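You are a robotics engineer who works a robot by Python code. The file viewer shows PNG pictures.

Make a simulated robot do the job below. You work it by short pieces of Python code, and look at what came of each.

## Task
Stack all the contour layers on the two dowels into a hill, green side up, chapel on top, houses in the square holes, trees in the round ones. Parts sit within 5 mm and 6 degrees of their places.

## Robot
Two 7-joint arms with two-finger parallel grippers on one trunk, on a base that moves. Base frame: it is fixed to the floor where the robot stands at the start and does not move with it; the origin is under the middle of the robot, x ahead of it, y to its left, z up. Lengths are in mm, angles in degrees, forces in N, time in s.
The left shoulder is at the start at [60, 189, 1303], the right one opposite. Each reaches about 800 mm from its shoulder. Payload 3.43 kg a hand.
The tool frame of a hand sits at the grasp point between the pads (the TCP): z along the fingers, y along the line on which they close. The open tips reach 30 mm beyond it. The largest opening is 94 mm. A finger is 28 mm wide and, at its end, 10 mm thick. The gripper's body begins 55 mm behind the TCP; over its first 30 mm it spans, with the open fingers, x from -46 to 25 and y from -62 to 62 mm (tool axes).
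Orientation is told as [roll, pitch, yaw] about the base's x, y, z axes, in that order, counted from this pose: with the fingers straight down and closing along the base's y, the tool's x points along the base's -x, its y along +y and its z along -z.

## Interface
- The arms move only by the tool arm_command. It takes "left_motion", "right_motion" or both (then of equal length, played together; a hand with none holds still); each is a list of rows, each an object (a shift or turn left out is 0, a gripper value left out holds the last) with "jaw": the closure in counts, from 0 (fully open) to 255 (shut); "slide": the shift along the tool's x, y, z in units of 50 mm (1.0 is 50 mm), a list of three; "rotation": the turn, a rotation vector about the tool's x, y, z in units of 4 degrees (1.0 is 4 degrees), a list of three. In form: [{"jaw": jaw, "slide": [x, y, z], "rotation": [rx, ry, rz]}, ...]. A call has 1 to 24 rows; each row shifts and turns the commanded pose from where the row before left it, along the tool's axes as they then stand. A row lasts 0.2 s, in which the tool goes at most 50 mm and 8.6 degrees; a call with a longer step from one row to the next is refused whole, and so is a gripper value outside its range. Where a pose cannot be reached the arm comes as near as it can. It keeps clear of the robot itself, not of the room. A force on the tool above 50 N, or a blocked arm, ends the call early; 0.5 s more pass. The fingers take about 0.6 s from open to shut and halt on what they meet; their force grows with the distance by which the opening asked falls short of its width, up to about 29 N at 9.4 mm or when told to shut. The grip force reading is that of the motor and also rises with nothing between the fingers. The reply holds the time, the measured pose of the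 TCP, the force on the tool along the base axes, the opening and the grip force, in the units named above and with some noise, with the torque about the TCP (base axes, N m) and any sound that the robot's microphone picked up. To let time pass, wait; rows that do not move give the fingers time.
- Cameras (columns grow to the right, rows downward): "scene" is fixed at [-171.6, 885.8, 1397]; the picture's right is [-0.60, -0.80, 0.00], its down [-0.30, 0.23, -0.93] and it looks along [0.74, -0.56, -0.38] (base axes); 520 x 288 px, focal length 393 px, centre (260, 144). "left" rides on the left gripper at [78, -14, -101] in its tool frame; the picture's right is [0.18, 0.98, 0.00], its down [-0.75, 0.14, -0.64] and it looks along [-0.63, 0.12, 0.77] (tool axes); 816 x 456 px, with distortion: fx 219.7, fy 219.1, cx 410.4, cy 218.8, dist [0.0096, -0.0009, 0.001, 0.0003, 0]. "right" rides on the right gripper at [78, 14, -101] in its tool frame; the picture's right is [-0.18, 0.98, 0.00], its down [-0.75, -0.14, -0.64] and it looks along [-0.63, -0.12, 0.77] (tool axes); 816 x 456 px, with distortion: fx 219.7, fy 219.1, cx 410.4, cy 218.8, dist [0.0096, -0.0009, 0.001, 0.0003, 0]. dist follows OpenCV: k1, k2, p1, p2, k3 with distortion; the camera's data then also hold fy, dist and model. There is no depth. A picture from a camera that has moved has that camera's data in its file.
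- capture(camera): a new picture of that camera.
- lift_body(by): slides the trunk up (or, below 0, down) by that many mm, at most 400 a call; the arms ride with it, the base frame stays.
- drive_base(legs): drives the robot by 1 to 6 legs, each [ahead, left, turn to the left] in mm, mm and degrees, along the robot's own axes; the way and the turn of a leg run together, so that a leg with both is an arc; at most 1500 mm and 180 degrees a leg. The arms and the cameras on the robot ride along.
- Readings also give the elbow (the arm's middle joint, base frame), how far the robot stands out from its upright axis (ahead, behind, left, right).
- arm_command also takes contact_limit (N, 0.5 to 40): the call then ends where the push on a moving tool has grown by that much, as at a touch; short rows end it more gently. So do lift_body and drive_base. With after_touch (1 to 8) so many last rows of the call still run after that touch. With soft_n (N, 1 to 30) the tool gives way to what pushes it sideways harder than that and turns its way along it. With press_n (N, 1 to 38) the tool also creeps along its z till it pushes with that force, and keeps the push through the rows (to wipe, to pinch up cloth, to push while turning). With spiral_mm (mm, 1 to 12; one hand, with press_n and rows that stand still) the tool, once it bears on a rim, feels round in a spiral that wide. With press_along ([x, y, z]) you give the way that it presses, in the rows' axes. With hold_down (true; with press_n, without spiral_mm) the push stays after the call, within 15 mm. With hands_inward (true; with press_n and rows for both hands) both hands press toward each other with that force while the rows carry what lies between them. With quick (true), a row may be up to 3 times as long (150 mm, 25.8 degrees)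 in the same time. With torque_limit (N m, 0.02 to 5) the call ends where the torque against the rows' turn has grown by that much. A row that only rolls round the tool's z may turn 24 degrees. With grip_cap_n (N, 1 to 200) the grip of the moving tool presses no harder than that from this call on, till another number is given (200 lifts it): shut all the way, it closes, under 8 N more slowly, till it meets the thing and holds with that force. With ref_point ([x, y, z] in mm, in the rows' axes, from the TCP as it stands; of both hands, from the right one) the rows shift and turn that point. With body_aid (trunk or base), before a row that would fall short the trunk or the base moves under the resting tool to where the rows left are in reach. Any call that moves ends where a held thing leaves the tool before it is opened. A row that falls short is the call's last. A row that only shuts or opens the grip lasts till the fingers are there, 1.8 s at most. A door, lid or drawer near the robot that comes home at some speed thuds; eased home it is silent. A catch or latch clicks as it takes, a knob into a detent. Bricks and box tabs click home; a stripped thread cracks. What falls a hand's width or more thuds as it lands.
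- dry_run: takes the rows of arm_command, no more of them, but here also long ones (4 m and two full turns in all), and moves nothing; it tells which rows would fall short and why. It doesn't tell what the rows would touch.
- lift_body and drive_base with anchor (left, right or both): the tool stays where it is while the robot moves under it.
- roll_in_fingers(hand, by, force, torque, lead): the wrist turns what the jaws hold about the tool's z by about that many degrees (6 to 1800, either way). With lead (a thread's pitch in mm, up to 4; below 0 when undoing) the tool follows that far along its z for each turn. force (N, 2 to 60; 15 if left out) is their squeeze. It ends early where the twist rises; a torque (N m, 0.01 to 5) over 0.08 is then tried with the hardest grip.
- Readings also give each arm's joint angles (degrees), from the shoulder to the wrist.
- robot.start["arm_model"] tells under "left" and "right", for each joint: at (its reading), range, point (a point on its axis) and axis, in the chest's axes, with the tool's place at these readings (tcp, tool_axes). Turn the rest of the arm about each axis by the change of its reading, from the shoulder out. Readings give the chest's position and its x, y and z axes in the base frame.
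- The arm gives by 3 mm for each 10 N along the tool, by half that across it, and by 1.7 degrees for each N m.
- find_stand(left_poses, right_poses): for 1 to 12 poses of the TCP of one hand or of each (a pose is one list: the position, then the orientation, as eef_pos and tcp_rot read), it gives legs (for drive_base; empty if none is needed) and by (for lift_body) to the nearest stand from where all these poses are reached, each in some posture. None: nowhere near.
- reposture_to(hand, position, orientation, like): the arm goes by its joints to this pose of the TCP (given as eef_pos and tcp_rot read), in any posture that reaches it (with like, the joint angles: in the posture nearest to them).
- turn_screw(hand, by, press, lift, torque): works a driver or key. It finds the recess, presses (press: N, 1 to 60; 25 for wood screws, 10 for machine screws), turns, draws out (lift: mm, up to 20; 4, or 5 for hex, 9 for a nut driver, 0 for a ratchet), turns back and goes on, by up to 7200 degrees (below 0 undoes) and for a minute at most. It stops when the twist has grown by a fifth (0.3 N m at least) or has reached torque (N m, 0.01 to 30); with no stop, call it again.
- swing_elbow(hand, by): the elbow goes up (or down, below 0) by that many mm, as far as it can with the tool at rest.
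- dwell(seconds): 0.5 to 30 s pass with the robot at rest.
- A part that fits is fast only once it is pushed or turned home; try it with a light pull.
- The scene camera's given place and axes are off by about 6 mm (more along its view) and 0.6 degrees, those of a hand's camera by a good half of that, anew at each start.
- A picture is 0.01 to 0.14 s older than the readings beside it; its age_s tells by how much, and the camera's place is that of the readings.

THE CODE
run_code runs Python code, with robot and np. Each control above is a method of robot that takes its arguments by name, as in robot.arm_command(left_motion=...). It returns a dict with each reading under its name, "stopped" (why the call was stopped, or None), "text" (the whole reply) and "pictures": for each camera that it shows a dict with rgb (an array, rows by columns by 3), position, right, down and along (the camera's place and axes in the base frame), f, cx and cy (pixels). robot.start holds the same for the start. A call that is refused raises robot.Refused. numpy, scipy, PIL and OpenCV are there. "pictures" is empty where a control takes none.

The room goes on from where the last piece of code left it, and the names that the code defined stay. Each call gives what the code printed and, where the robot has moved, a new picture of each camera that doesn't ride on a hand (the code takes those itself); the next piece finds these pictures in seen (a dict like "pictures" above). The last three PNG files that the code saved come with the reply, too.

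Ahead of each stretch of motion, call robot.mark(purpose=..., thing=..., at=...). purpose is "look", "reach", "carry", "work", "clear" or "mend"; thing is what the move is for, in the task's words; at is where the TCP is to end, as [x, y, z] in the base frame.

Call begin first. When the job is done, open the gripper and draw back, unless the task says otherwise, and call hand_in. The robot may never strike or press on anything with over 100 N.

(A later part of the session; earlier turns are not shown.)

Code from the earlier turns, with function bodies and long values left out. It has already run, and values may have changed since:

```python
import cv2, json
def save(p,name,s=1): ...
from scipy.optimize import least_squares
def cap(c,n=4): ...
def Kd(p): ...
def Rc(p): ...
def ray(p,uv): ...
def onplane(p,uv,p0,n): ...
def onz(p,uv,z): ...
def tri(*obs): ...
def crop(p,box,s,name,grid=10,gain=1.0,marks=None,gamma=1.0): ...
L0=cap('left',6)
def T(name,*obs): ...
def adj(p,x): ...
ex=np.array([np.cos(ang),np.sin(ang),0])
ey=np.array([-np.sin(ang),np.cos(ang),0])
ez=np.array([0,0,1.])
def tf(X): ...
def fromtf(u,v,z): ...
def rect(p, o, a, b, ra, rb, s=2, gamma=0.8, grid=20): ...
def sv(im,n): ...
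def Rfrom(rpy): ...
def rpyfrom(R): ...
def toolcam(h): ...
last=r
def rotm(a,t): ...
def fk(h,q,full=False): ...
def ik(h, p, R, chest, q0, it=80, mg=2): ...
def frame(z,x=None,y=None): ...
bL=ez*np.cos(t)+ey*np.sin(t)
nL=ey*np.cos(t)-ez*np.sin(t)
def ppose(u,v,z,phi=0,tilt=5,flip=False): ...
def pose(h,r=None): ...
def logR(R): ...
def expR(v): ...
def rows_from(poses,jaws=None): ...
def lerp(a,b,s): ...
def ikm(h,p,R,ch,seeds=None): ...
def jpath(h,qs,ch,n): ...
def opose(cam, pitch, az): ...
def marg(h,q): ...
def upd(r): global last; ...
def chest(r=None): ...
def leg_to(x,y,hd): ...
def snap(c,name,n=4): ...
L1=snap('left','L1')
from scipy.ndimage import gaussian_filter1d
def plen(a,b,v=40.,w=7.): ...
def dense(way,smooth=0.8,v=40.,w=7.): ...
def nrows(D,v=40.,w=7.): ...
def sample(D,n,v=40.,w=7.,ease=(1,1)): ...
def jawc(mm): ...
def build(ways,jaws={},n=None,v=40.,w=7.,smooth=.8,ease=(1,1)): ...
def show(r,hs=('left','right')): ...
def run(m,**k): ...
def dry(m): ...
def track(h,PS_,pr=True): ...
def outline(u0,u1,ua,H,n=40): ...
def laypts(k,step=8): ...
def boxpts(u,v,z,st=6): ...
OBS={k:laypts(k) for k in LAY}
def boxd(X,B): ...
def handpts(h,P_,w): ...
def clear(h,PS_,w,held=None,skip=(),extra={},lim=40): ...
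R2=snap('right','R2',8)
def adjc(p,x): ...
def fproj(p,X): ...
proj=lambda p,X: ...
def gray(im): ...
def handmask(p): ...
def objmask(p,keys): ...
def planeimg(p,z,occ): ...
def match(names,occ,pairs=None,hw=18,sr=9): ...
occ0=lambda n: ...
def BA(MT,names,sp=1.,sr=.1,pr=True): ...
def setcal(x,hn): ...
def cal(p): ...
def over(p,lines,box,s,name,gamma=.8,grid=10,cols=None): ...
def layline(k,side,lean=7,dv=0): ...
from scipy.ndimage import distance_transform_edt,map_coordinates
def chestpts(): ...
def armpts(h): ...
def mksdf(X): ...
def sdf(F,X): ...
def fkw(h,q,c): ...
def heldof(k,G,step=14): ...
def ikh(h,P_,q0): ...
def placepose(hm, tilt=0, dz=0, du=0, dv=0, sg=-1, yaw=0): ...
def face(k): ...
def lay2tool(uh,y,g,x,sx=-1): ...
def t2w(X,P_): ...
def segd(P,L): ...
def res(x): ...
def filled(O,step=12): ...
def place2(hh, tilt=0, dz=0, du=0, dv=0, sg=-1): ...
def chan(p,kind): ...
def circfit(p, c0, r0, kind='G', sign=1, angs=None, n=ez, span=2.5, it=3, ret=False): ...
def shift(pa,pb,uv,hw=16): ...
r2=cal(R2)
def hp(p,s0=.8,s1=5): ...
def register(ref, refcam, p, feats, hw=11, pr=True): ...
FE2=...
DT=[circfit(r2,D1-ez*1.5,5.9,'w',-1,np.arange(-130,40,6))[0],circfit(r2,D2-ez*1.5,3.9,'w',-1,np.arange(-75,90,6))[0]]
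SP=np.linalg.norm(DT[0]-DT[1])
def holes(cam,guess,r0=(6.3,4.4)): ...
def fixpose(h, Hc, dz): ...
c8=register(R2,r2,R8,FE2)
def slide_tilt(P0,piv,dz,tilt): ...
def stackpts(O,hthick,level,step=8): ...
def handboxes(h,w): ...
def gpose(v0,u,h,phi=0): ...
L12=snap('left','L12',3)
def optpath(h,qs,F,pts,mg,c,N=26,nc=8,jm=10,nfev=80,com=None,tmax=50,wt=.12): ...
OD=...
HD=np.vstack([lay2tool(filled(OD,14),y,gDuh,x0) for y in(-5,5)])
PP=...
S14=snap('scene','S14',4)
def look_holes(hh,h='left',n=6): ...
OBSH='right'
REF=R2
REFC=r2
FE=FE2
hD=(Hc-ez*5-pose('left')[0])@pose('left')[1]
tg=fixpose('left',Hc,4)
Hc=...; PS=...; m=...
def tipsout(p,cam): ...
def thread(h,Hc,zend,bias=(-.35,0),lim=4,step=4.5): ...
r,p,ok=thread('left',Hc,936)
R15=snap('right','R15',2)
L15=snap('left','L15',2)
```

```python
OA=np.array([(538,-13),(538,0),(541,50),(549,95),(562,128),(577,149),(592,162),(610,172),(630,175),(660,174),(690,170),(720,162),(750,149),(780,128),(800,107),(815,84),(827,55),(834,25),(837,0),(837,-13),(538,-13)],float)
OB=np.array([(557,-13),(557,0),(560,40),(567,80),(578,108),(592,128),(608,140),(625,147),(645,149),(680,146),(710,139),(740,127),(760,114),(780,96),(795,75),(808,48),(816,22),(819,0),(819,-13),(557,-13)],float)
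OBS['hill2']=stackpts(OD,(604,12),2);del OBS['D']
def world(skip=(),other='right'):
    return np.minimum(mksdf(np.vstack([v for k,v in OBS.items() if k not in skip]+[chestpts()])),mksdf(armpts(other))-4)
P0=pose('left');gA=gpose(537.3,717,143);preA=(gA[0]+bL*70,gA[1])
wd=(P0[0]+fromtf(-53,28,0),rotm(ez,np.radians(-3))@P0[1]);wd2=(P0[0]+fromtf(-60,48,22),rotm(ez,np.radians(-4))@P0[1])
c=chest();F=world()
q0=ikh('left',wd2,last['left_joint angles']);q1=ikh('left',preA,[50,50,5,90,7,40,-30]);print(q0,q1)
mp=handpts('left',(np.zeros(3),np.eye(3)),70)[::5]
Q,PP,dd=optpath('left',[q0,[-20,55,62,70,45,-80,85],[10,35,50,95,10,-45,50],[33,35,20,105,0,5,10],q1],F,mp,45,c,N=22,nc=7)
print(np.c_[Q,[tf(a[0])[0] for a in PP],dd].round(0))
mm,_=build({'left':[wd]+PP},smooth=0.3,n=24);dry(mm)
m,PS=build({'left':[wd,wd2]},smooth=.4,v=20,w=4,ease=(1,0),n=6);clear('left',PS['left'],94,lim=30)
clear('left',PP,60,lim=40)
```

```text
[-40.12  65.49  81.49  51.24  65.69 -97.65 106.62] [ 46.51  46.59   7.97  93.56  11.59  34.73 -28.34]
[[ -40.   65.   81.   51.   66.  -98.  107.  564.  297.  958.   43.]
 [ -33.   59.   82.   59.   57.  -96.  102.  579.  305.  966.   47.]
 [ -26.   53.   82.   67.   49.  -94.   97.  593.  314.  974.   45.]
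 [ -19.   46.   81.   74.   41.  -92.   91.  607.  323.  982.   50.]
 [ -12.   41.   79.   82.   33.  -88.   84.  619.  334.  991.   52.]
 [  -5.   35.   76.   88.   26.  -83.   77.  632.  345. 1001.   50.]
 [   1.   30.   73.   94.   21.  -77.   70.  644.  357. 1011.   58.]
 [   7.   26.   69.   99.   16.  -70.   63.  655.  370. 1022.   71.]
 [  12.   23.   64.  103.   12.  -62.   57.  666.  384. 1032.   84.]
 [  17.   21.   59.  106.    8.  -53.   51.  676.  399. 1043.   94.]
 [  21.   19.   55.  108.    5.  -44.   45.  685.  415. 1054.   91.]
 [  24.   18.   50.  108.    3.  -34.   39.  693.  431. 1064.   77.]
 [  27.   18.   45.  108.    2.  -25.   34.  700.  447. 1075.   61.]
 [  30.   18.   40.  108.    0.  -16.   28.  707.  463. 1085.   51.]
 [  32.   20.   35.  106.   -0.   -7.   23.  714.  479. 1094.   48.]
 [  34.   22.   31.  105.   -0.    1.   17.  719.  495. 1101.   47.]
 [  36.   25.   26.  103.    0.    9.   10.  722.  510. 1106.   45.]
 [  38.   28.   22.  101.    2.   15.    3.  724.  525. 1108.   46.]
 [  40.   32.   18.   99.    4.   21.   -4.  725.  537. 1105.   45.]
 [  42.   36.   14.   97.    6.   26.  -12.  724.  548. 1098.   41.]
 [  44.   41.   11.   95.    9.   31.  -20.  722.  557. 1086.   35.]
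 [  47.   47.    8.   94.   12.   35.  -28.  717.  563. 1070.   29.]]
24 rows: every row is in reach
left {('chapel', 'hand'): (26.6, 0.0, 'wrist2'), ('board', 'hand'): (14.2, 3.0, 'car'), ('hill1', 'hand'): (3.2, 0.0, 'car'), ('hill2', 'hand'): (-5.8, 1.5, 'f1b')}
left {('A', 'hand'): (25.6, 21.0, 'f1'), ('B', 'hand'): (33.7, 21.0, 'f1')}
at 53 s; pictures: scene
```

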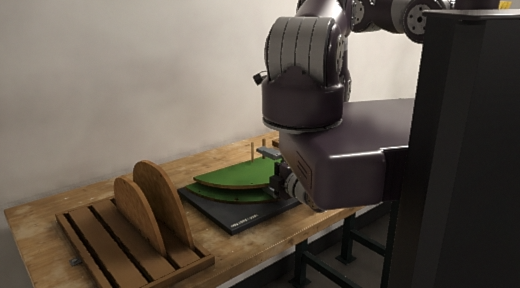

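```python
robot.mark(purpose='clear',thing='second contour layer',at=list(wd2[0]))
r=run(m)
if r['stopped'] is None:
    robot.mark(purpose='reach',thing='third contour layer',at=list(preA[0]))
    m,PS=build({'left':PP[1:]},{'left':jawc(42)},smooth=.3,v=42,w=7.2)
    r=run(m)
R16=snap('right','R16',4);L16=snap('left','L16',3);S16=snap('scene','S16',3);save(R16,'r.png',1.2)
def inrack(O,v0,side,b=bL,n=nL): return O[:,:1]*ex+ey*v0+ez*859+O[:,1:]*b+side*n
over(cal(L16),[inrack(O,v,s) for O,v in((OA,537.3),(OB,597.3)) for s in(-5,5)],(300,0,620,260),3,'a.png')
x0=np.zeros(5)
def plancarry(O,hth,g,guh,skip,guess,qend):
    H=np.vstack([lay2tool(filled(O,14),y,guh,x0) for y in(-5,5)]);hh=lay2tool([hth,(hth[0]+48,hth[1])],0,guh,x0);com=lay2tool(filled(O,5).mean(0),0,guh,x0)[0]-[0,0,4]
    hov=place2(hh,0,16,0,1);F=world(skip);up=(g[0]+bL*40,g[1]);q0=ikh('left',up,last['left_joint angles']);q1=ikh('left',hov,qend)
    mp=np.vstack([H,handpts('left',(np.zeros(3),np.eye(3)),14)[::6]])
    Q,PP,dd=optpath('left',[q0]+guess+[q1],F,mp,32,chest(),N=26,nc=9,com=com)
    print(np.c_[Q,[tf(a[0])[0] for a in PP],dd].round(0))
    mm,PS=build({'left':[g]+PP},smooth=0.2,n=24);dry(mm)
    clear('left',PP,14,H,skip=skip,extra={'rarm':armpts('right'),'chest':chestpts()},lim=50)
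    return H,hh,hov,PP
HA,hA,hov,PP=plancarry(OA,(612.5,11),gA,(717,143),['A'],[[42,32,10,112,3,22,-22],[32,18,20,118,0,0,0],[15,14,38,114,12,-35,30],[-5,28,54,98,38,-70,55]],[-30,62,68,64,60,-93,100])
```

```text
t 54.7 stopped None chest [147.5, 316.1, 1311.4]
  left [549.7, 322.4, 960.1] uvz [564.79 295.16 960.1 ] [-90.1, 0.0, 89.5] F [-1.0, -0.4, 0.2] None T [0.01, -0.02, -0.03] w 94.1 0.1 q [-40.1, 66.6, 76.7, 57.0, 66.1, -98.8, 108.6]
  >> left joints allow a turn about the tool's z of: [290.0, -10.0]
t 59.3 stopped None chest [148.6, 319.0, 1309.0]
  left [687.9, 599.4, 1068.7] uvz [ 716.36  565.08 1068.7 ] [-7.0, -0.1, 2.8] F [-0.3, 0.3, -0.5] None T [0.01, 0.0, -0.02] w 42.1 0.1 q [46.8, 36.6, 26.5, 82.1, 10.9, 37.2, -27.9]
  >> left joints allow a turn about the tool's z of: [140.0, -200.0]
twist lever [-37. -35. -33. -30. -27. -23. -18. -14.  -9.  -4.   1.   5.   9.  13.  16.  18.  20.  20.  21.  20.  19.  17.  13.   9.   5.   0.]
[[  46.   42.   26.   82.   12.   34.  -28.  717.  560. 1041.   25.]
 [  44.   39.   24.   86.    9.   31.  -22.  719.  551. 1053.   33.]
 [  42.   38.   22.   90.    7.   28.  -17.  721.  542. 1065.   39.]
 [  40.   36.   20.   94.    5.   25.  -12.  723.  532. 1076.   44.]
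 [  38.   34.   18.   99.    3.   21.   -7.  724.  523. 1087.   47.]
 [  36.   33.   17.  102.    2.   17.   -2.  726.  513. 1097.   52.]
 [  35.   30.   17.  105.    0.   13.    3.  727.  503. 1106.   59.]
 [  33.   28.   17.  108.   -0.    9.    7.  729.  493. 1114.   57.]
 [  32.   26.   19.  110.   -1.    4.   11.  731.  483. 1121.   52.]
 [  31.   24.   21.  111.   -0.   -1.   15.  733.  472. 1127.   51.]
 [  29.   22.   23.  112.    0.   -6.   18.  736.  461. 1131.   48.]
 [  28.   20.   26.  113.    2.  -12.   21.  740.  450. 1134.   41.]
 [  26.   19.   29.  113.    4.  -18.   24.  744.  438. 1135.   32.]
 [  23.   18.   32.  112.    7.  -24.   28.  748.  424. 1134.   34.]
 [  20.   18.   35.  111.   10.  -30.   31.  751.  410. 1133.   37.]
 [  17.   19.   38.  110.   14.  -37.   36.  754.  395. 1129.   41.]
 [  13.   20.   41.  108.   19.  -44.   40.  756.  381. 1124.   47.]
 [   9.   23.   44.  105.   23.  -51.   45.  756.  366. 1117.   56.]
 [   5.   25.   47.  102.   28.  -58.   51.  755.  351. 1108.   44.]
 [   1.   29.   50.   97.   33.  -64.   56.  751.  335. 1097.   34.]
 [  -4.   34.   52.   93.   38.  -70.   62.  743.  318. 1082.   32.]
 [  -9.   39.   55.   87.   42.  -76.   68.  732.  301. 1064.   34.]
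 [ -14.   45.   57.   81.   46.  -81.   75.  715.  284. 1043.   23.]
 [ -19.   52.   59.   74.   50.  -86.   82.  695.  267. 1020.   20.]
 [ -24.   59.   61.   66.   54.  -90.   89.  671.  251.  997.   17.]
 [ -30.   67.   62.   57.   58.  -93.   95.  646.  234.  973.   13.]]
24 rows: every row is in reach
left {('B', 'hand'): (38.4, 0.0, 'f1'), ('table', 'held'): (45.4, 0.0), ('racks', 'held'): (24.4, 0.0), ('hill2', 'hand'): (46.1, 25.0, 'body'), ('hill1', 'held'): (42.5, 11.0), ('hill2', 'held'): (33.4, 12.0), ('chapel', 'hand'): (26.1, 25.0, 'wrist2'), ('dowels', 'held'): (14.1, 25.0), ('rarm', 'held'): (22.6, 22.5)}
at 59 s; pictures: scene, r.png, a.png
```

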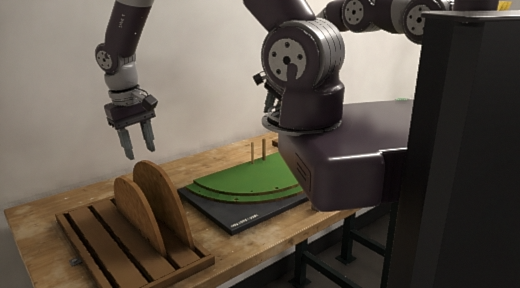

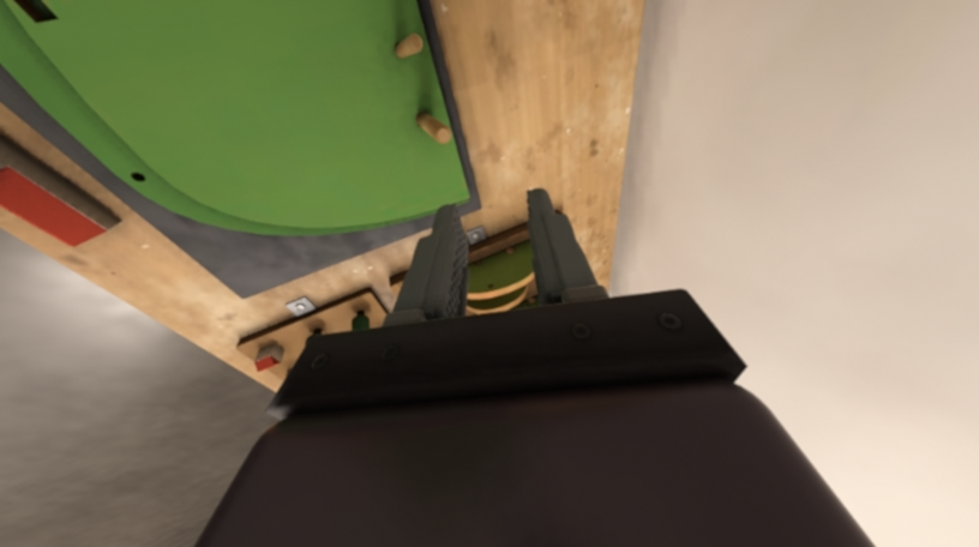

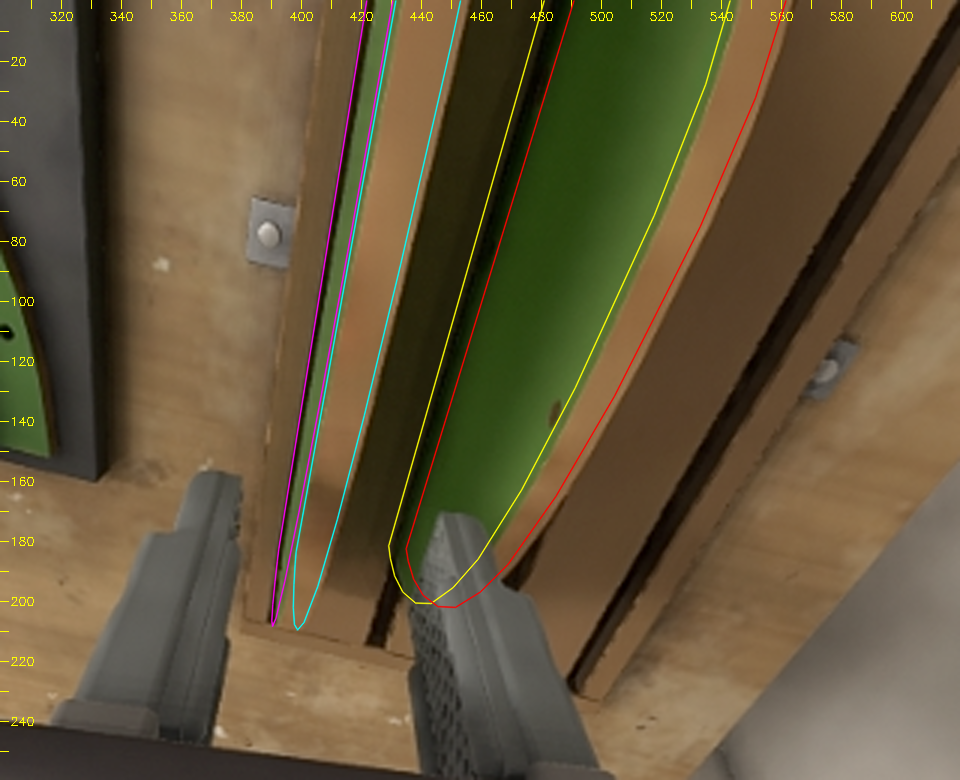

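```python
def pick_and_hover(h,g,PP,hh,name):
    robot.mark(purpose='reach',thing=name,at=list(g[0]))
    m,PS=build({h:[g]},v=28);m[h+'_motion']+=[dict(jaw=255)]
    r=run(m);print('planned',tf(g[0]))
    if r['stopped'] or not 11<r[h+'_grip_width']<16:return None
    robot.mark(purpose='carry',thing=name,at=list(PP[-1][0]))
    m,PS=build({h:PP},smooth=.3,v=38,w=6.6);print(len(m[h+'_motion']))
    r=run(m);print(tf(PP[-1][0]),rpyfrom(PP[-1][1]))
    if r['stopped']:return None
    Hc,p=look_holes(hh,h);crop(p,BOX,6,'a.png',grid=5,gamma=.6)
    hh=(Hc-ez*5-pose(h)[0])@pose(h)[1];tg=fixpose(h,Hc,4)
    if np.linalg.norm(tg[0]-pose(h)[0])<25:
        m,PS=build({h:[tg]},n=3);m[h+'_motion']+=[{}];r=run(m)
        Hc,p=look_holes(hh,h);crop(p,BOX,6,'b.png',grid=5,gamma=.6)
    return Hc
BOX=(310,5,420,135)
Hc=pick_and_hover('left',gA,PP,hA,'third contour layer')
```

```text
t 61.2 stopped None chest [148.7, 319.4, 1309.0]
  left [689.7, 588.6, 1002.1] uvz [ 717.63  554.21 1002.1 ] [-6.8, 0.3, 2.8] F [-0.8, 1.7, 1.7] None T [0.19, 0.02, -0.01] w 14.1 29.2 q [45.3, 45.3, 28.9, 77.7, 12.6, 30.8, -28.4]
  >> left joints allow a turn about the tool's z of: [140.0, -200.0]
planned [[ 717.    554.73 1000.93]]
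24
t 66.4 stopped None chest [148.0, 314.9, 1310.9]
  left [632.6, 265.0, 972.5] uvz [644.79 233.78 972.5 ] [-90.1, 0.0, 92.8] F [0.0, 0.2, -1.2] None T [0.06, 0.09, 0.02] w 14.0 29.0 q [-29.7, 61.1, 80.0, 37.2, 57.6, -89.2, 88.8]
  >> left joints allow a turn about the tool's z of: [270.0, -90.0]
[[646.1 233.9 973. ]] [-90.   -0.   92.8]
reg 20 [0.12 0.78 0.29 0.05 0.03 0.03] rms px 0.084
holes top z 975.1 r [np.float64(6.27), np.float64(4.49)] fit [np.float64(0.34), np.float64(0.11)] offset thick [1.92 1.22] thin [1.28 1.22]
yaw fix -0.7590487497315138 shift [-1.6  -1.22 -9.11]
t 67.2 stopped None chest [148.1, 315.0, 1310.9]
  left [632.6, 266.9, 962.9] uvz [644.88 235.68 962.9 ] [-89.9, 0.2, 91.9] F [-0.1, -0.5, -0.3] None T [0.03, 0.09, 0.0] w 14.0 29.0 q [-29.1, 63.6, 79.3, 35.9, 56.1, -89.4, 89.2]
  >> left joints allow a turn about the tool's z of: [270.0, -80.0]
reg 20 [ 0.34  0.64  0.33  0.05 -0.    0.02] rms px 0.06
Traceback (most recent call last):
  File "code50", line 18, in <module>
    Hc=pick_and_hover('left',gA,PP,hA,'third contour layer')
  File "code50", line 15, in pick_and_hover
    Hc,p=look_holes(hh,h);crop(p,BOX,6,'b.png',grid=5,gamma=.6)
         ~~~~~~~~~~^^^^^^
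  File "code45", line 6, in look_holes
    p=snap(OBSH,'tmp',n);cam=register(REF,REFC,p,FE);return holes(cam,t2w(hh,pose(h))+ez*3),p
                                                            ~~~~~^^^^^^^^^^^^^^^^^^^^^^^^^^
  File "code36", line 26, in holes
    uv[i]=cen[min(k,key=lambda j:np.linalg.norm(cen[j]-uv[i]))]
              ~~~^^^^^^^^^^^^^^^^^^^^^^^^^^^^^^^^^^^^^^^^^^^^^
ValueError: min() iterable argument is empty
at 67 s; pictures: scene, a.png
```

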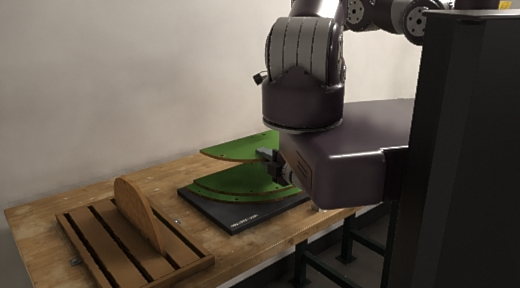

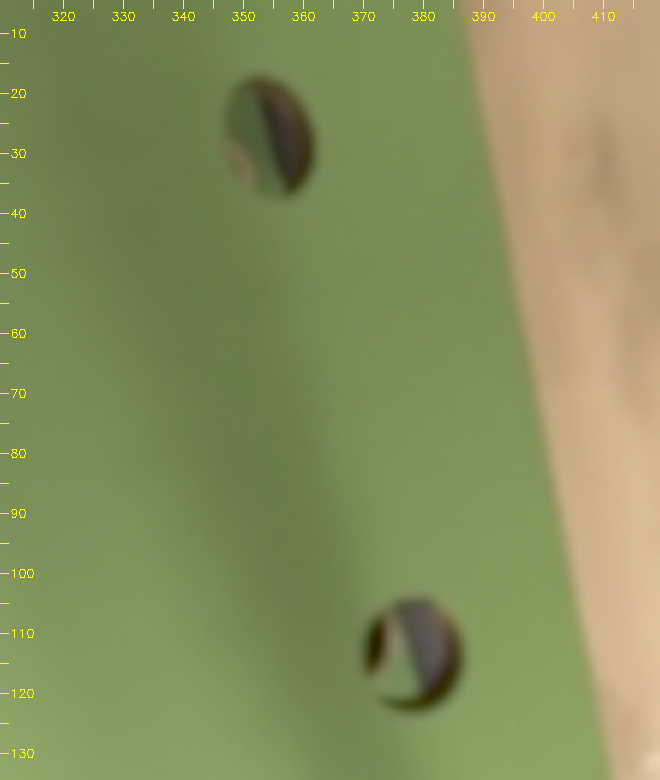

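```python
def rimfit(cam,c0,r0,search=5.,dbg=None):
    # hole rim in a plain surface: work in a rectified patch, 0.1 mm per pixel
    S=r0+search+3.5;im=rect(cam,c0,ex,ey,(-S,S),(-S,S),10,gamma=1,grid=0).astype(np.float32)
    n=im.shape[0];g=(np.arange(n)-(n-1)/2)/10;U,V=np.meshgrid(g,g);L=np.log(im+12)
    def resid(cu,cv):
        R_=np.hypot(U-cu,V-cv);Mk=(R_>r0+1.6)&(R_<r0+3.5);A=np.c_[np.ones(Mk.sum()),U[Mk],V[Mk]];co=np.linalg.lstsq(A,L[Mk],rcond=None)[0]
        return np.linalg.norm(L-(co[0]+U[...,None]*co[1]+V[...,None]*co[2]),axis=2)
    Gm=np.sqrt(sum(cv2.Sobel(cv2.GaussianBlur(L[...,k],(0,0),2),-1,a,b)**2 for k in range(3) for a,b in((1,0),(0,1))));Gm=np.minimum(Gm,np.percentile(Gm,93))
    k=int((r0+3)*10);gg=np.arange(-k,k+1)/10;R_=np.hypot(*np.meshgrid(gg,gg));ring=(abs(R_-r0)<.35)*1.;out=((R_>r0+1.2)&(R_<r0+2.8))*1.
    C=cv2.filter2D(Gm,-1,(ring/ring.sum()-1.5*out/out.sum()).astype(np.float32));C[np.hypot(U,V)>search]=-1e9
    i,j=np.unravel_index(C.argmax(),C.shape);cu,cv=g[j],g[i];r=r0
    A=np.radians(np.arange(0,360,6))
    for it in range(3):
        E=resid(cu,cv);rr=np.arange(r0+1.8,r0-1.8,-.04);Vv=map_coordinates(E,[(cv+np.sin(A)[:,None]*rr)*10+(n-1)/2,(cu+np.cos(A)[:,None]*rr)*10+(n-1)/2],order=1)
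        re=[];w=[]
        for v in Vv:
            dv=np.gradient(gaussian_filter1d(v,3));pk=[q for q in range(2,len(v)-2) if dv[q]>=dv[q-1] and dv[q]>dv[q+1] and dv[q]>max(.35*dv.max(),.004)]
            if pk:re.append(rr[pk[0]]);w.append(min(1,dv[pk[0]]/.015))
            else:re.append(r0);w.append(0)
        re=np.array(re);w=np.array(w)
        s=least_squares(lambda x:np.r_[(x[0]*np.cos(A)+x[1]*np.sin(A)+x[2]-re)*w,(x[2]-r0)*1.],[0,0,r],loss='soft_l1',f_scale=.1)
        cu+=s.x[0];cv+=s.x[1];r=s.x[2]
    if dbg is not None:
        d=(255*(im/255)**.6).astype(np.uint8);cv2.circle(d,(int((cu*10+(n-1)/2)*16),int((cv*10+(n-1)/2)*16)),int(r*160),(255,0,255),1,cv2.LINE_AA,4);dbg.append(cv2.resize(d,(420,420)))
    return c0+cu*ex+cv*ey,r,np.std(s.fun)
def holes(cam,guess,r0=(6.25,4.35)):
    z=guess[0][2];uv=proj(cam,guess)
    for it in range(3):
        dbg=[];H=[rimfit(cam,onz(cam,uv[i],z)[0],r0[i],8 if it==0 else 1.5,dbg) for i in range(2)];uv=proj(cam,[h[0] for h in H])
        z=cam['position'][2]-(cam['position'][2]-z)*SP/np.linalg.norm(H[0][0]-H[1][0])
    Hc=onz(cam,uv,z);e=tf(Hc-np.array(DT))[:,:2];sv(np.hstack(dbg),'h.png')
    print('holes top z',round(z,1),'r',[float(round(h[1],2)) for h in H],'fit',[float(round(h[2],2)) for h in H],'offset thick',e[0],'thin',e[1])
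    return Hc
_=holes(c8,np.array(DT)+ez*15)
Hc,p=look_holes(hA);crop(p,BOX,6,'b.png',grid=5,gamma=.6)
```

```text
holes top z 968.1 r [6.05, 4.18] fit [0.3, 0.18] offset thick [-0.99  0.38] thin [-0.96  0.38]
reg 20 [0.25 0.7  0.33 0.06 0.01 0.03] rms px 0.06
holes top z 966.4 r [6.02, 4.24] fit [0.27, 0.19] offset thick [ 0.91 -0.19] thin [ 1.25 -0.19]
at 67 s; pictures: h.png, b.png
```

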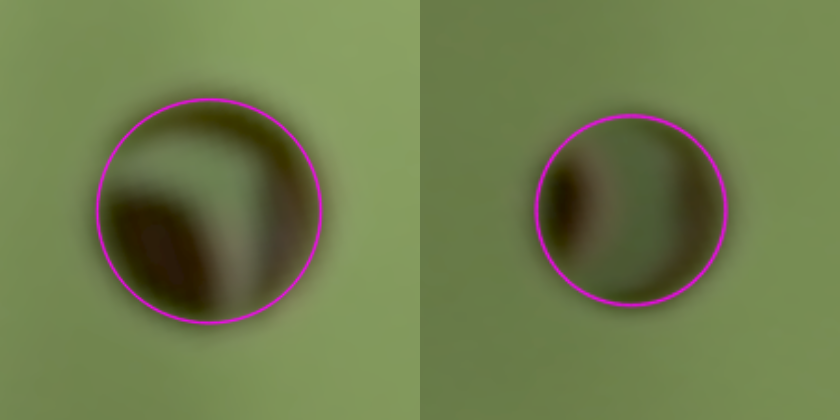

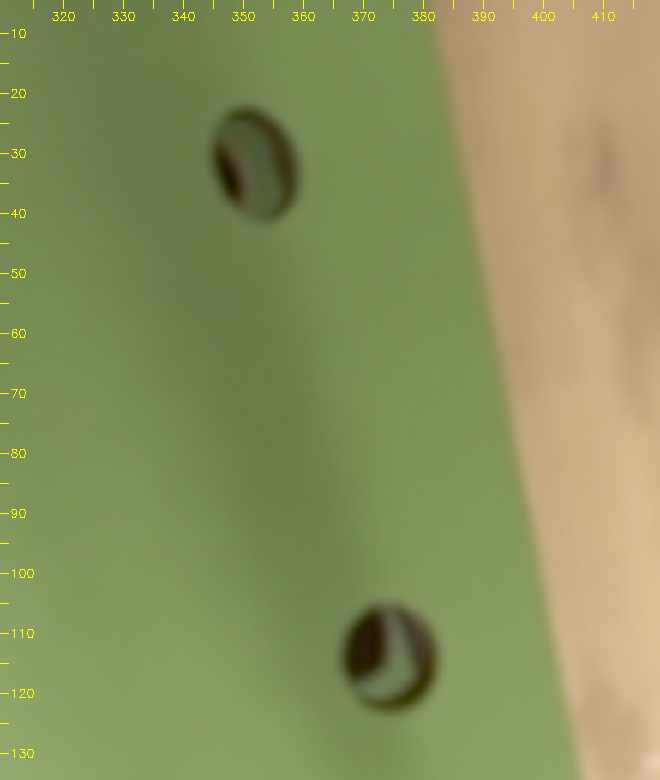

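```python
def letdown(h,zend,w):
    P0=pose(h);dz=P0[0][2]-zend;n=max(2,int(np.ceil((w-14)/10)));way=[(P0[0]-ez*d*dz,P0[1]) for d in np.linspace(0,1,n+1)]
    return run({h+'_motion':rows_from(way,np.linspace(217,jawc(w),n+1)[1:])})
r,p,ok=thread('left',Hc,941,bias=(-.45,0))
crop(p,BOX,6,'a.png',grid=5,gamma=.6)
if ok and abs(pose('left')[0][2]-941)<6: r=letdown('left',941,84)
R17=snap('right','R17',2);L17=snap('left','L17',2);save(R17,'r.png',1.2);save(L17,'l.png',1.2)
```

```text
yaw fix 0.3991516808151917 shift [-1.08  0.19 -1.38]
t 68.8 stopped None chest [148.1, 315.0, 1310.9]
  left [632.2, 264.2, 941.0] uvz [644.35 233.   941.  ] [-90.1, -0.2, 92.5] F [0.1, -0.3, -0.2] None T [0.04, 0.08, 0.02] w 14.0 29.2 q [-29.8, 71.2, 75.1, 31.9, 57.3, -89.3, 88.3]
  >> left joints allow a turn about the tool's z of: [270.0, -60.0]
tips [array([176., 135.,  88.]), array([133.,  98.,  60.])]
t 71.8 stopped None chest [148.0, 315.0, 1310.9]
  left [631.8, 264.3, 941.9] uvz [643.96 233.12 941.9 ] [-89.8, 0.1, 92.4] F [-0.2, -0.4, -1.2] [-0.06, -0.1, -1.31] T [0.02, 0.03, -0.02] w 84.5 0.3 q [-29.6, 70.7, 75.3, 32.1, 57.2, -88.9, 88.6]
  >> left joints allow a turn about the tool's z of: [270.0, -60.0]
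at 72 s; pictures: scene, a.png, r.png, l.png
```

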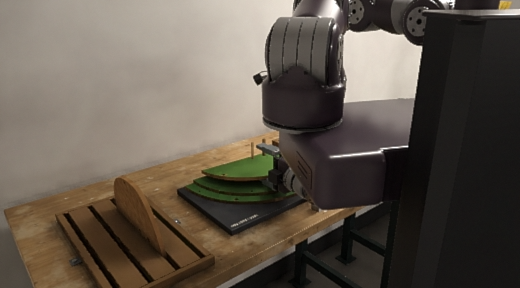

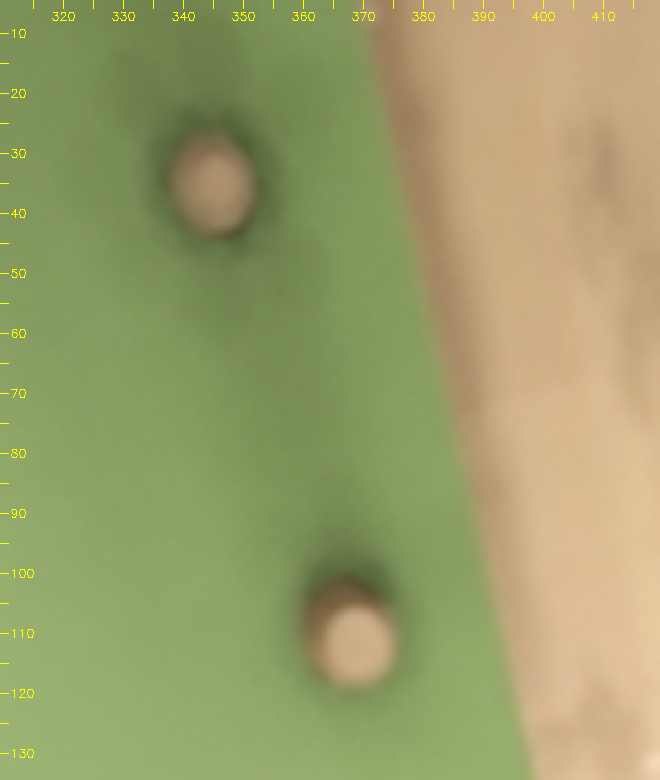

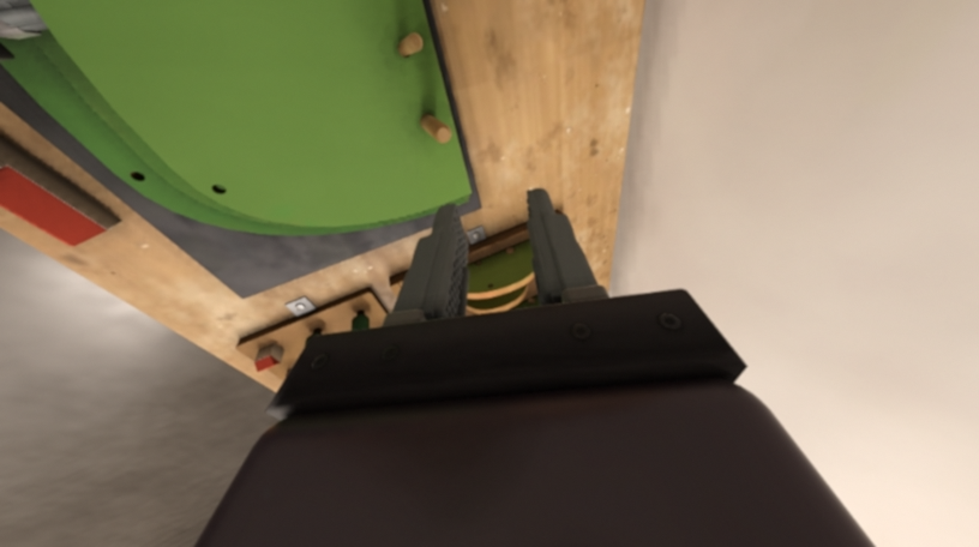

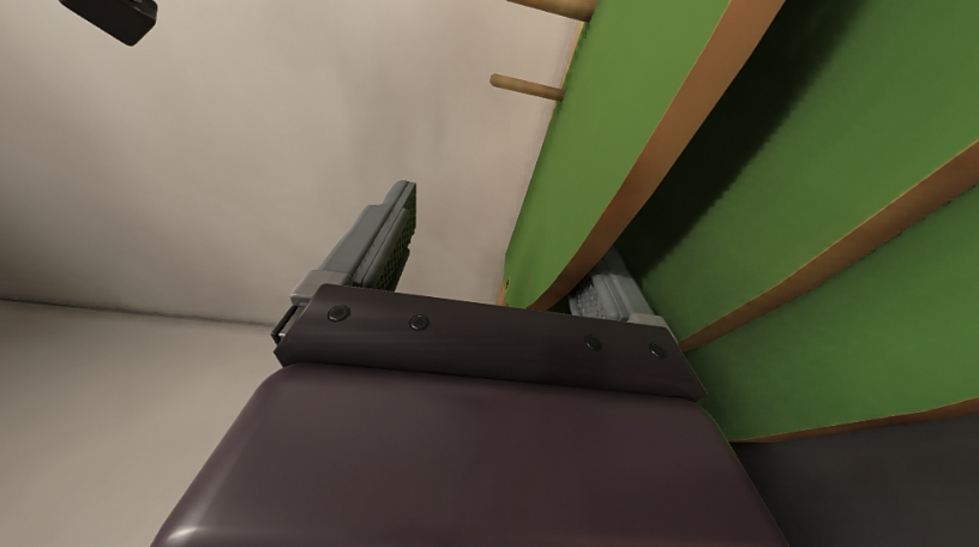

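```python
OBS['hill3']=stackpts(OA,(612.5,11),3);del OBS['A']
P0=pose('left');gB=gpose(597.6,724,115);preB=(gB[0]+bL*70,gB[1])
wd=(P0[0]+fromtf(-53,28,0),rotm(ez,np.radians(-3))@P0[1]);wd2=(P0[0]+fromtf(-60,48,22),rotm(ez,np.radians(-4))@P0[1])
c=chest();F=world()
q0=ikh('left',wd2,last['left_joint angles']);q1=ikh('left',preB,[50,50,5,90,7,40,-30]);print(q0,q1)
mp=handpts('left',(np.zeros(3),np.eye(3)),70)[::5]
Q,PP,dd=optpath('left',[q0,[-15,50,65,70,40,-80,80],[12,32,55,95,8,-45,50],[35,35,25,100,0,5,10],q1],F,mp,45,c,N=22,nc=7)
print(dd.round(0));mm,_=build({'left':[wd]+PP},smooth=0.3,n=24);d=robot.dry_run(**mm)['text'];print(d);clear('left',PP,60,lim=40)
if 'every row' in d and dd.min()>20:
    m,PS=build({'left':[wd,wd2]},smooth=.4,v=20,w=4,ease=(1,0),n=6)
    robot.mark(purpose='clear',thing='third contour layer',at=list(wd2[0]))
    r=run(m)
    if r['stopped'] is None:
        robot.mark(purpose='reach',thing='fourth contour layer',at=list(preB[0]))
        m,PS=build({'left':PP[1:]},{'left':jawc(42)},smooth=.3,v=42,w=7.2)
        r=run(m)
    R18=snap('right','R18',4);L18=snap('left','L18',3);S18=snap('scene','S18',3);save(R18,'r.png',1.2);crop(S18,(160,120,320,240),6,'s.png')
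    over(cal(L18),[inrack(OB,597.6,s) for s in(-5,5)],(300,0,620,260),3,'a.png')
    HB,hB,hov,PP=plancarry(OB,(624,10),gB,(724,115),['B'],[[44,38,20,100,3,22,-18],[33,26,25,108,0,0,5],[17,20,40,108,10,-35,32],[-3,30,54,95,35,-68,58]],[-26,62,68,64,55,-93,95])
```

```text
[-35.27  62.21  83.17  49.03  59.48 -97.16 102.45] [ 53.04  54.38   6.65  84.89  10.32  37.56 -33.55]
[ 40.  45.  51.  58.  62.  58.  66.  78.  91.  99. 105. 111.  94.  79.  68.  62.  56.  51.  47.  41.  34.  29.]
every row is in reach
left {('B', 'hand'): (25.9, 21.0, 'f1')}
t 73.7 stopped None chest [148.3, 315.8, 1311.5]
  left [566.5, 309.2, 964.7] uvz [580.93 281.16 964.7 ] [-90.1, 0.1, 88.7] F [0.0, -0.8, 0.2] None T [0.0, 0.02, -0.03] w 84.4 0.0 q [-36.1, 62.5, 82.5, 49.7, 60.7, -97.5, 102.9]
  >> left joints allow a turn about the tool's z of: [290.0, -30.0]
t 79.0 stopped None chest [149.3, 318.1, 1311.2]
  left [698.0, 654.2, 1040.5] uvz [ 729.12  619.32 1040.5 ] [-7.1, -0.1, 2.7] F [0.1, 0.7, -0.6] None T [0.02, 0.0, -0.04] w 42.5 0.1 q [52.8, 45.2, 26.4, 71.3, 10.2, 40.5, -33.1]
  >> left joints allow a turn about the tool's z of: [130.0, -200.0]
twist lever [-43. -41. -39. -36. -33. -29. -25. -21. -17. -13. -10.  -7.  -4.  -1.   1.   3.   4.   5.   6.   6.   6.   5.   4.   3.   2.   0.]
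[[  52.   49.   25.   72.   11.   37.  -33.  724.  616. 1013.   25.]
 [  50.   47.   25.   76.    8.   32.  -27.  729.  606. 1022.   30.]
 [  48.   45.   24.   80.    6.   28.  -22.  733.  596. 1031.   33.]
 [  46.   43.   23.   84.    4.   23.  -16.  737.  585. 1039.   33.]
 [  44.   41.   23.   88.    2.   19.  -11.  741.  574. 1047.   33.]
 [  42.   39.   23.   92.    1.   14.   -6.  745.  563. 1054.   32.]
 [  41.   37.   23.   95.    0.    9.   -1.  749.  551. 1062.   32.]
 [  39.   35.   24.   98.   -0.    4.    3.  752.  539. 1070.   32.]
 [  37.   33.   25.  100.   -0.   -1.    7.  755.  526. 1078.   39.]
 [  36.   30.   26.  102.   -0.   -6.   11.  757.  513. 1086.   51.]
 [  34.   28.   28.  104.    0.  -10.   16.  760.  499. 1094.   44.]
 [  32.   26.   30.  105.    1.  -15.   20.  762.  483. 1101.   42.]
 [  29.   25.   32.  105.    3.  -20.   25.  765.  466. 1106.   37.]
 [  27.   24.   34.  105.    5.  -25.   29.  768.  448. 1109.   32.]
 [  23.   24.   37.  105.    8.  -30.   33.  770.  428. 1109.   32.]
 [  20.   24.   39.  104.   12.  -36.   38.  773.  409. 1108.   37.]
 [  16.   25.   42.  102.   16.  -42.   43.  773.  389. 1104.   42.]
 [  12.   27.   45.   99.   21.  -49.   48.  773.  370. 1098.   53.]
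 [   7.   29.   48.   96.   25.  -55.   53.  770.  351. 1090.   48.]
 [   3.   33.   50.   93.   30.  -62.   59.  765.  333. 1079.   34.]
 [  -2.   37.   53.   88.   34.  -68.   65.  757.  314. 1066.   31.]
 [  -6.   42.   55.   83.   38.  -74.   71.  746.  296. 1051.   33.]
 [ -11.   47.   57.   77.   42.  -79.   76.  731.  279. 1033.   23.]
 [ -16.   54.   58.   70.   46.  -84.   82.  714.  262. 1014.   19.]
 [ -21.   61.   60.   63.   50.  -88.   87.  694.  246.  993.   16.]
 [ -26.   68.   60.   54.   54.  -91.   92.  673.  229.  973.   13.]]
24 rows: every row is in reach
left {('table', 'held'): (45.3, 0.0), ('racks', 'held'): (24.6, 0.0), ('hill2', 'hand'): (46.0, 25.0, 'body'), ('hill3', 'hand'): (36.0, 25.0, 'body'), ('board', 'held'): (45.8, 10.0), ('hill1', 'held'): (41.3, 11.5), ('hill2', 'held'): (35.7, 12.5), ('hill3', 'held'): (29.8, 13.5), ('chapel', 'hand'): (23.0, 25.0, 'wrist2'), ('dowels', 'held'): (14.0, 25.0), ('rarm', 'held'): (22.7, 22.5)}
at 79 s; pictures: scene, r.png, s.png, a.png
```

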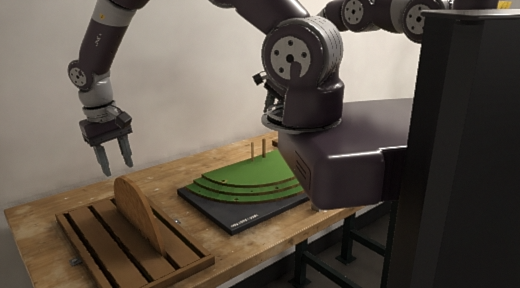

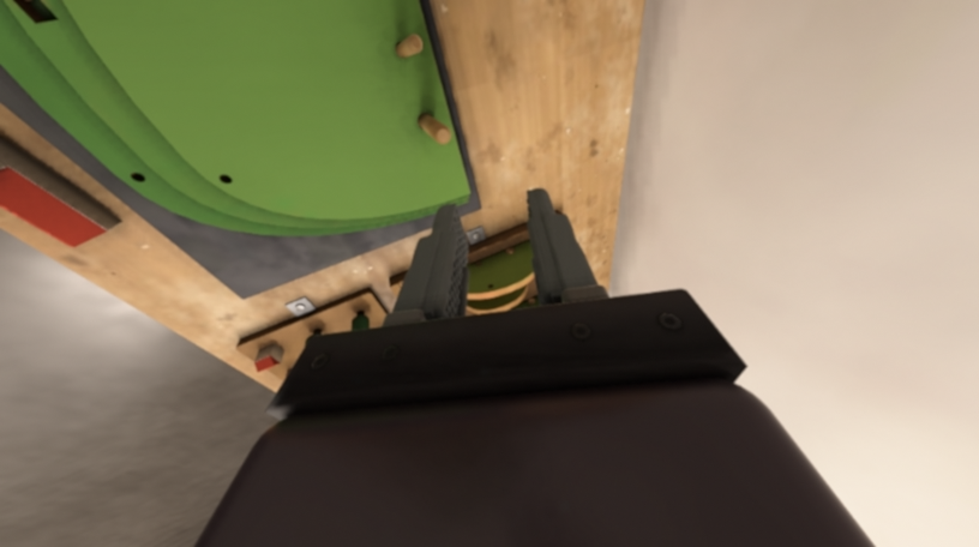

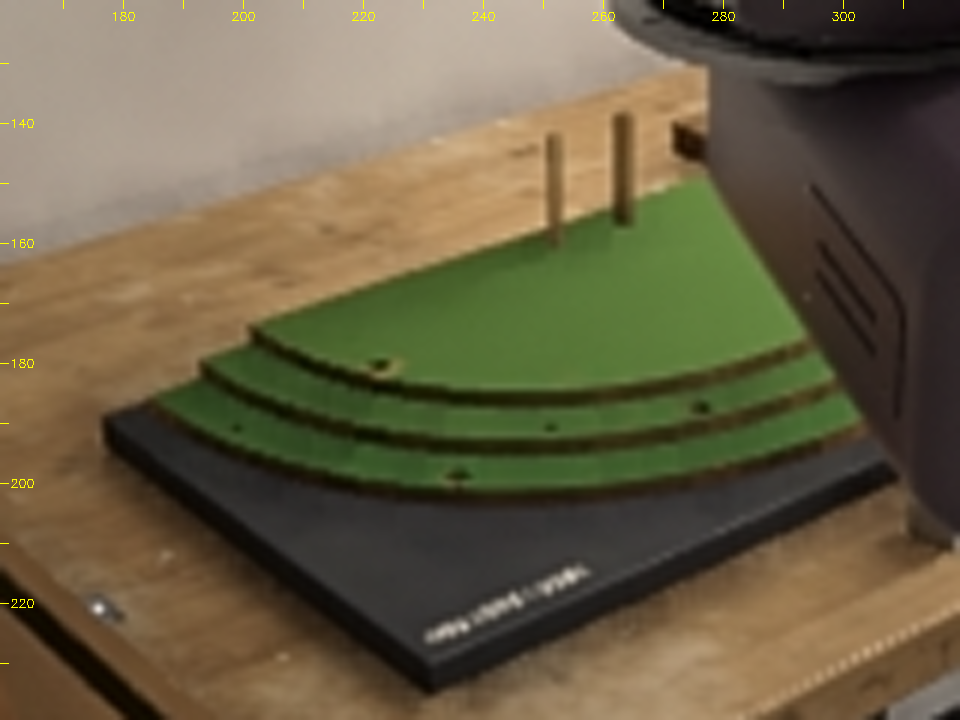

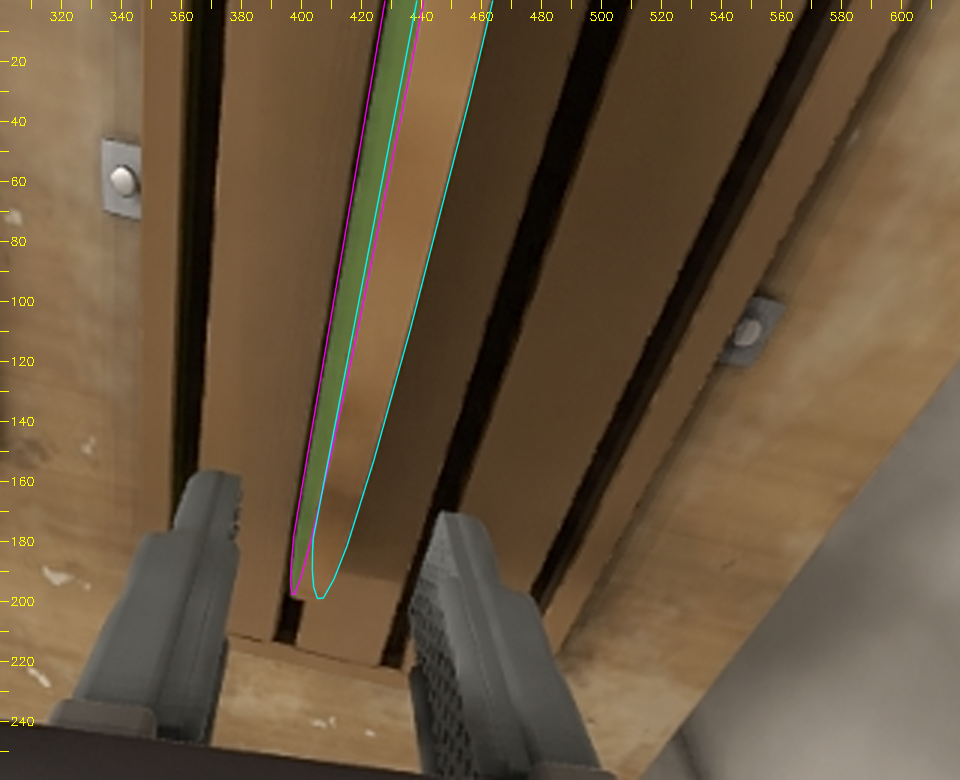

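```python
Hc=pick_and_hover('left',gB,PP,hB,'fourth contour layer')
```

```text
t 81.1 stopped None chest [149.2, 318.3, 1311.2]
  left [691.0, 648.0, 974.1] uvz [721.83 613.47 974.1 ] [-6.9, 0.3, 2.6] F [-0.9, 1.0, 0.3] None T [0.11, 0.04, 0.04] w 13.9 29.2 q [52.0, 53.6, 28.2, 67.1, 10.9, 34.6, -33.4]
  >> left joints allow a turn about the tool's z of: [140.0, -200.0]
planned [[724.   611.61 973.14]]
24
t 87.0 stopped None chest [147.8, 316.7, 1314.7]
  left [661.4, 261.5, 973.3] uvz [673.38 228.88 973.3 ] [-90.1, -0.1, 92.7] F [-0.3, 0.6, -0.6] None T [0.04, 0.05, 0.0] w 13.9 29.3 q [-25.3, 67.6, 64.2, 48.8, 53.1, -90.6, 90.5]
  >> left joints allow a turn about the tool's z of: [270.0, -90.0]
[[673.1 229.4 973. ]] [-90.   -0.   92.8]
reg 20 [0.03 0.63 0.3  0.04 0.03 0.02] rms px 0.046
holes top z 974.8 r [6.11, 4.45] fit [0.31, 0.13] offset thick [2.09 1.25] thin [1.31 1.25]
yaw fix -0.9269095860670414 shift [-1.7  -1.25 -8.8 ]
t 87.9 stopped None chest [147.9, 316.7, 1314.7]
  left [661.2, 260.3, 964.2] uvz [673.13 227.69 964.2 ] [-90.2, 0.1, 91.9] F [-0.1, 0.1, -0.3] None T [0.02, 0.05, -0.01] w 13.9 29.2 q [-24.9, 69.8, 63.5, 47.3, 51.9, -90.7, 90.6]
  >> left joints allow a turn about the tool's z of: [270.0, -90.0]
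reg 20 [0.15 0.52 0.32 0.04 0.03 0.02] rms px 0.054
holes top z 968.1 r [6.08, 4.3] fit [0.33, 0.18] offset thick [ 1.54 -0.43] thin [ 1.47 -0.43]
at 88 s; pictures: scene, a.png, h.png, b.png
```

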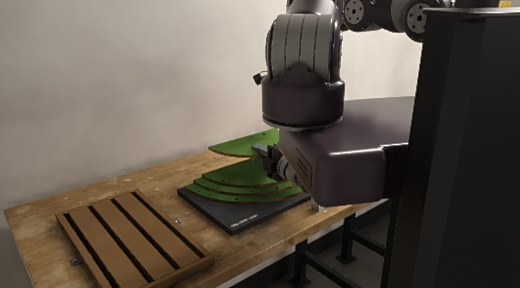

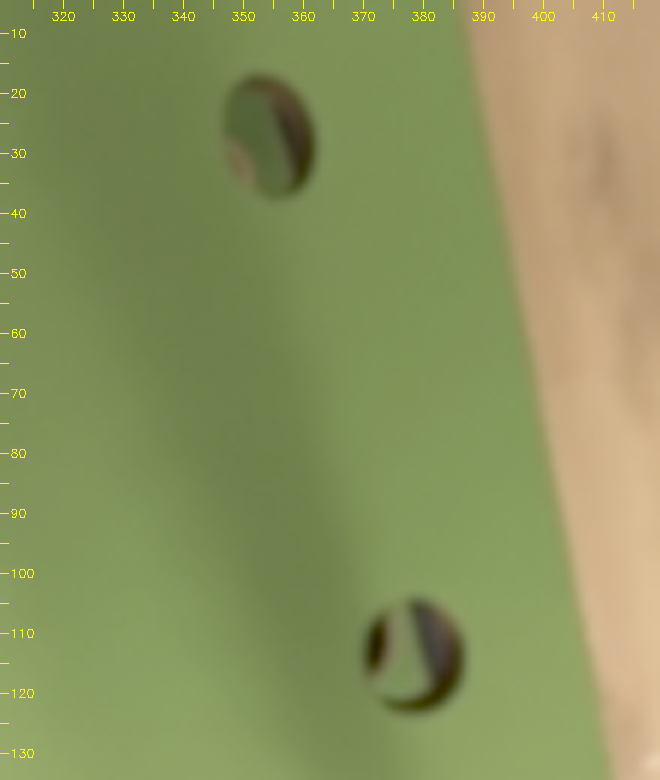

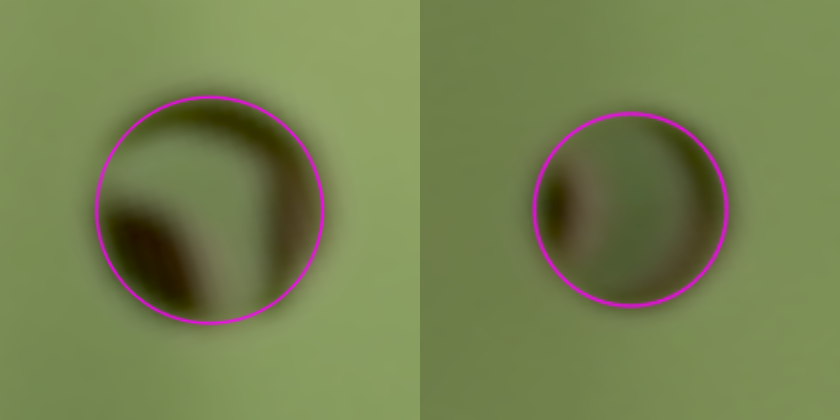

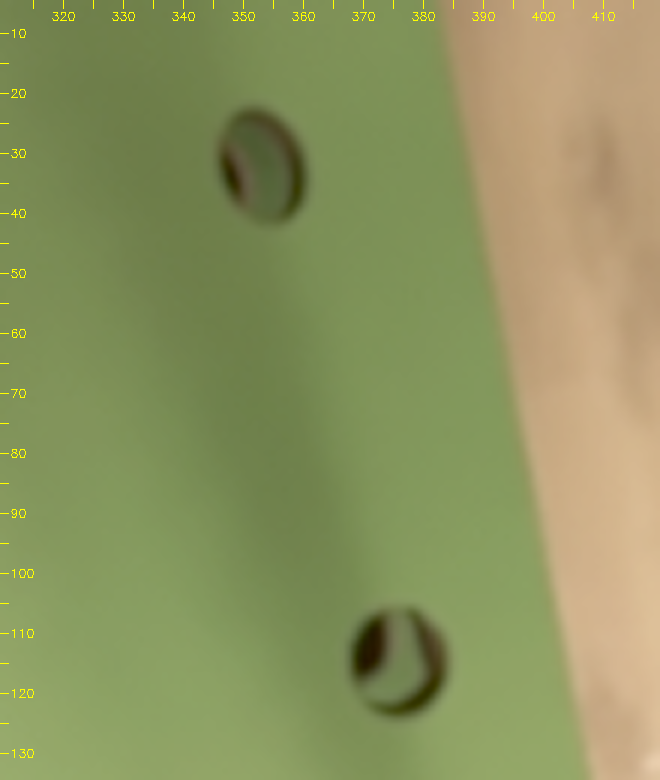

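```python
r,p,ok=thread('left',Hc,944,bias=(-.45,0))
crop(p,BOX,6,'a.png',grid=5,gamma=.6)
if ok and abs(pose('left')[0][2]-944)<6: r=letdown('left',944,72)
R19=snap('right','R19',2);L19=snap('left','L19',2);save(R19,'r.png',1.2);save(L19,'l.png',1.2)
```

```text
yaw fix -0.08050090000248405 shift [-1.5   0.43 -3.09]
t 89.4 stopped None chest [147.7, 316.1, 1311.0]
  left [660.2, 261.8, 943.7] uvz [672.2  229.24 943.7 ] [-90.2, 0.1, 91.8] F [0.0, 0.0, -1.0] None T [0.03, 0.08, -0.03] w 13.9 29.1 q [-25.0, 75.0, 60.1, 45.9, 51.9, -91.0, 90.9]
  >> left joints allow a turn about the tool's z of: [270.0, -90.0]
tips [array([157., 119.,  77.]), array([117.,  87.,  54.])]
t 92.0 stopped None chest [147.8, 316.2, 1310.9]
  left [660.1, 262.1, 943.3] uvz [672.12 229.54 943.3 ] [-90.1, -0.1, 92.0] F [-0.2, -0.7, -0.3] [0.03, -0.03, -0.51] T [0.0, -0.02, 0.0] w 72.4 0.5 q [-25.0, 75.0, 60.1, 46.0, 52.0, -90.9, 90.8]
  >> left joints allow a turn about the tool's z of: [270.0, -90.0]
at 92 s; pictures: scene, a.png, r.png, l.png
```

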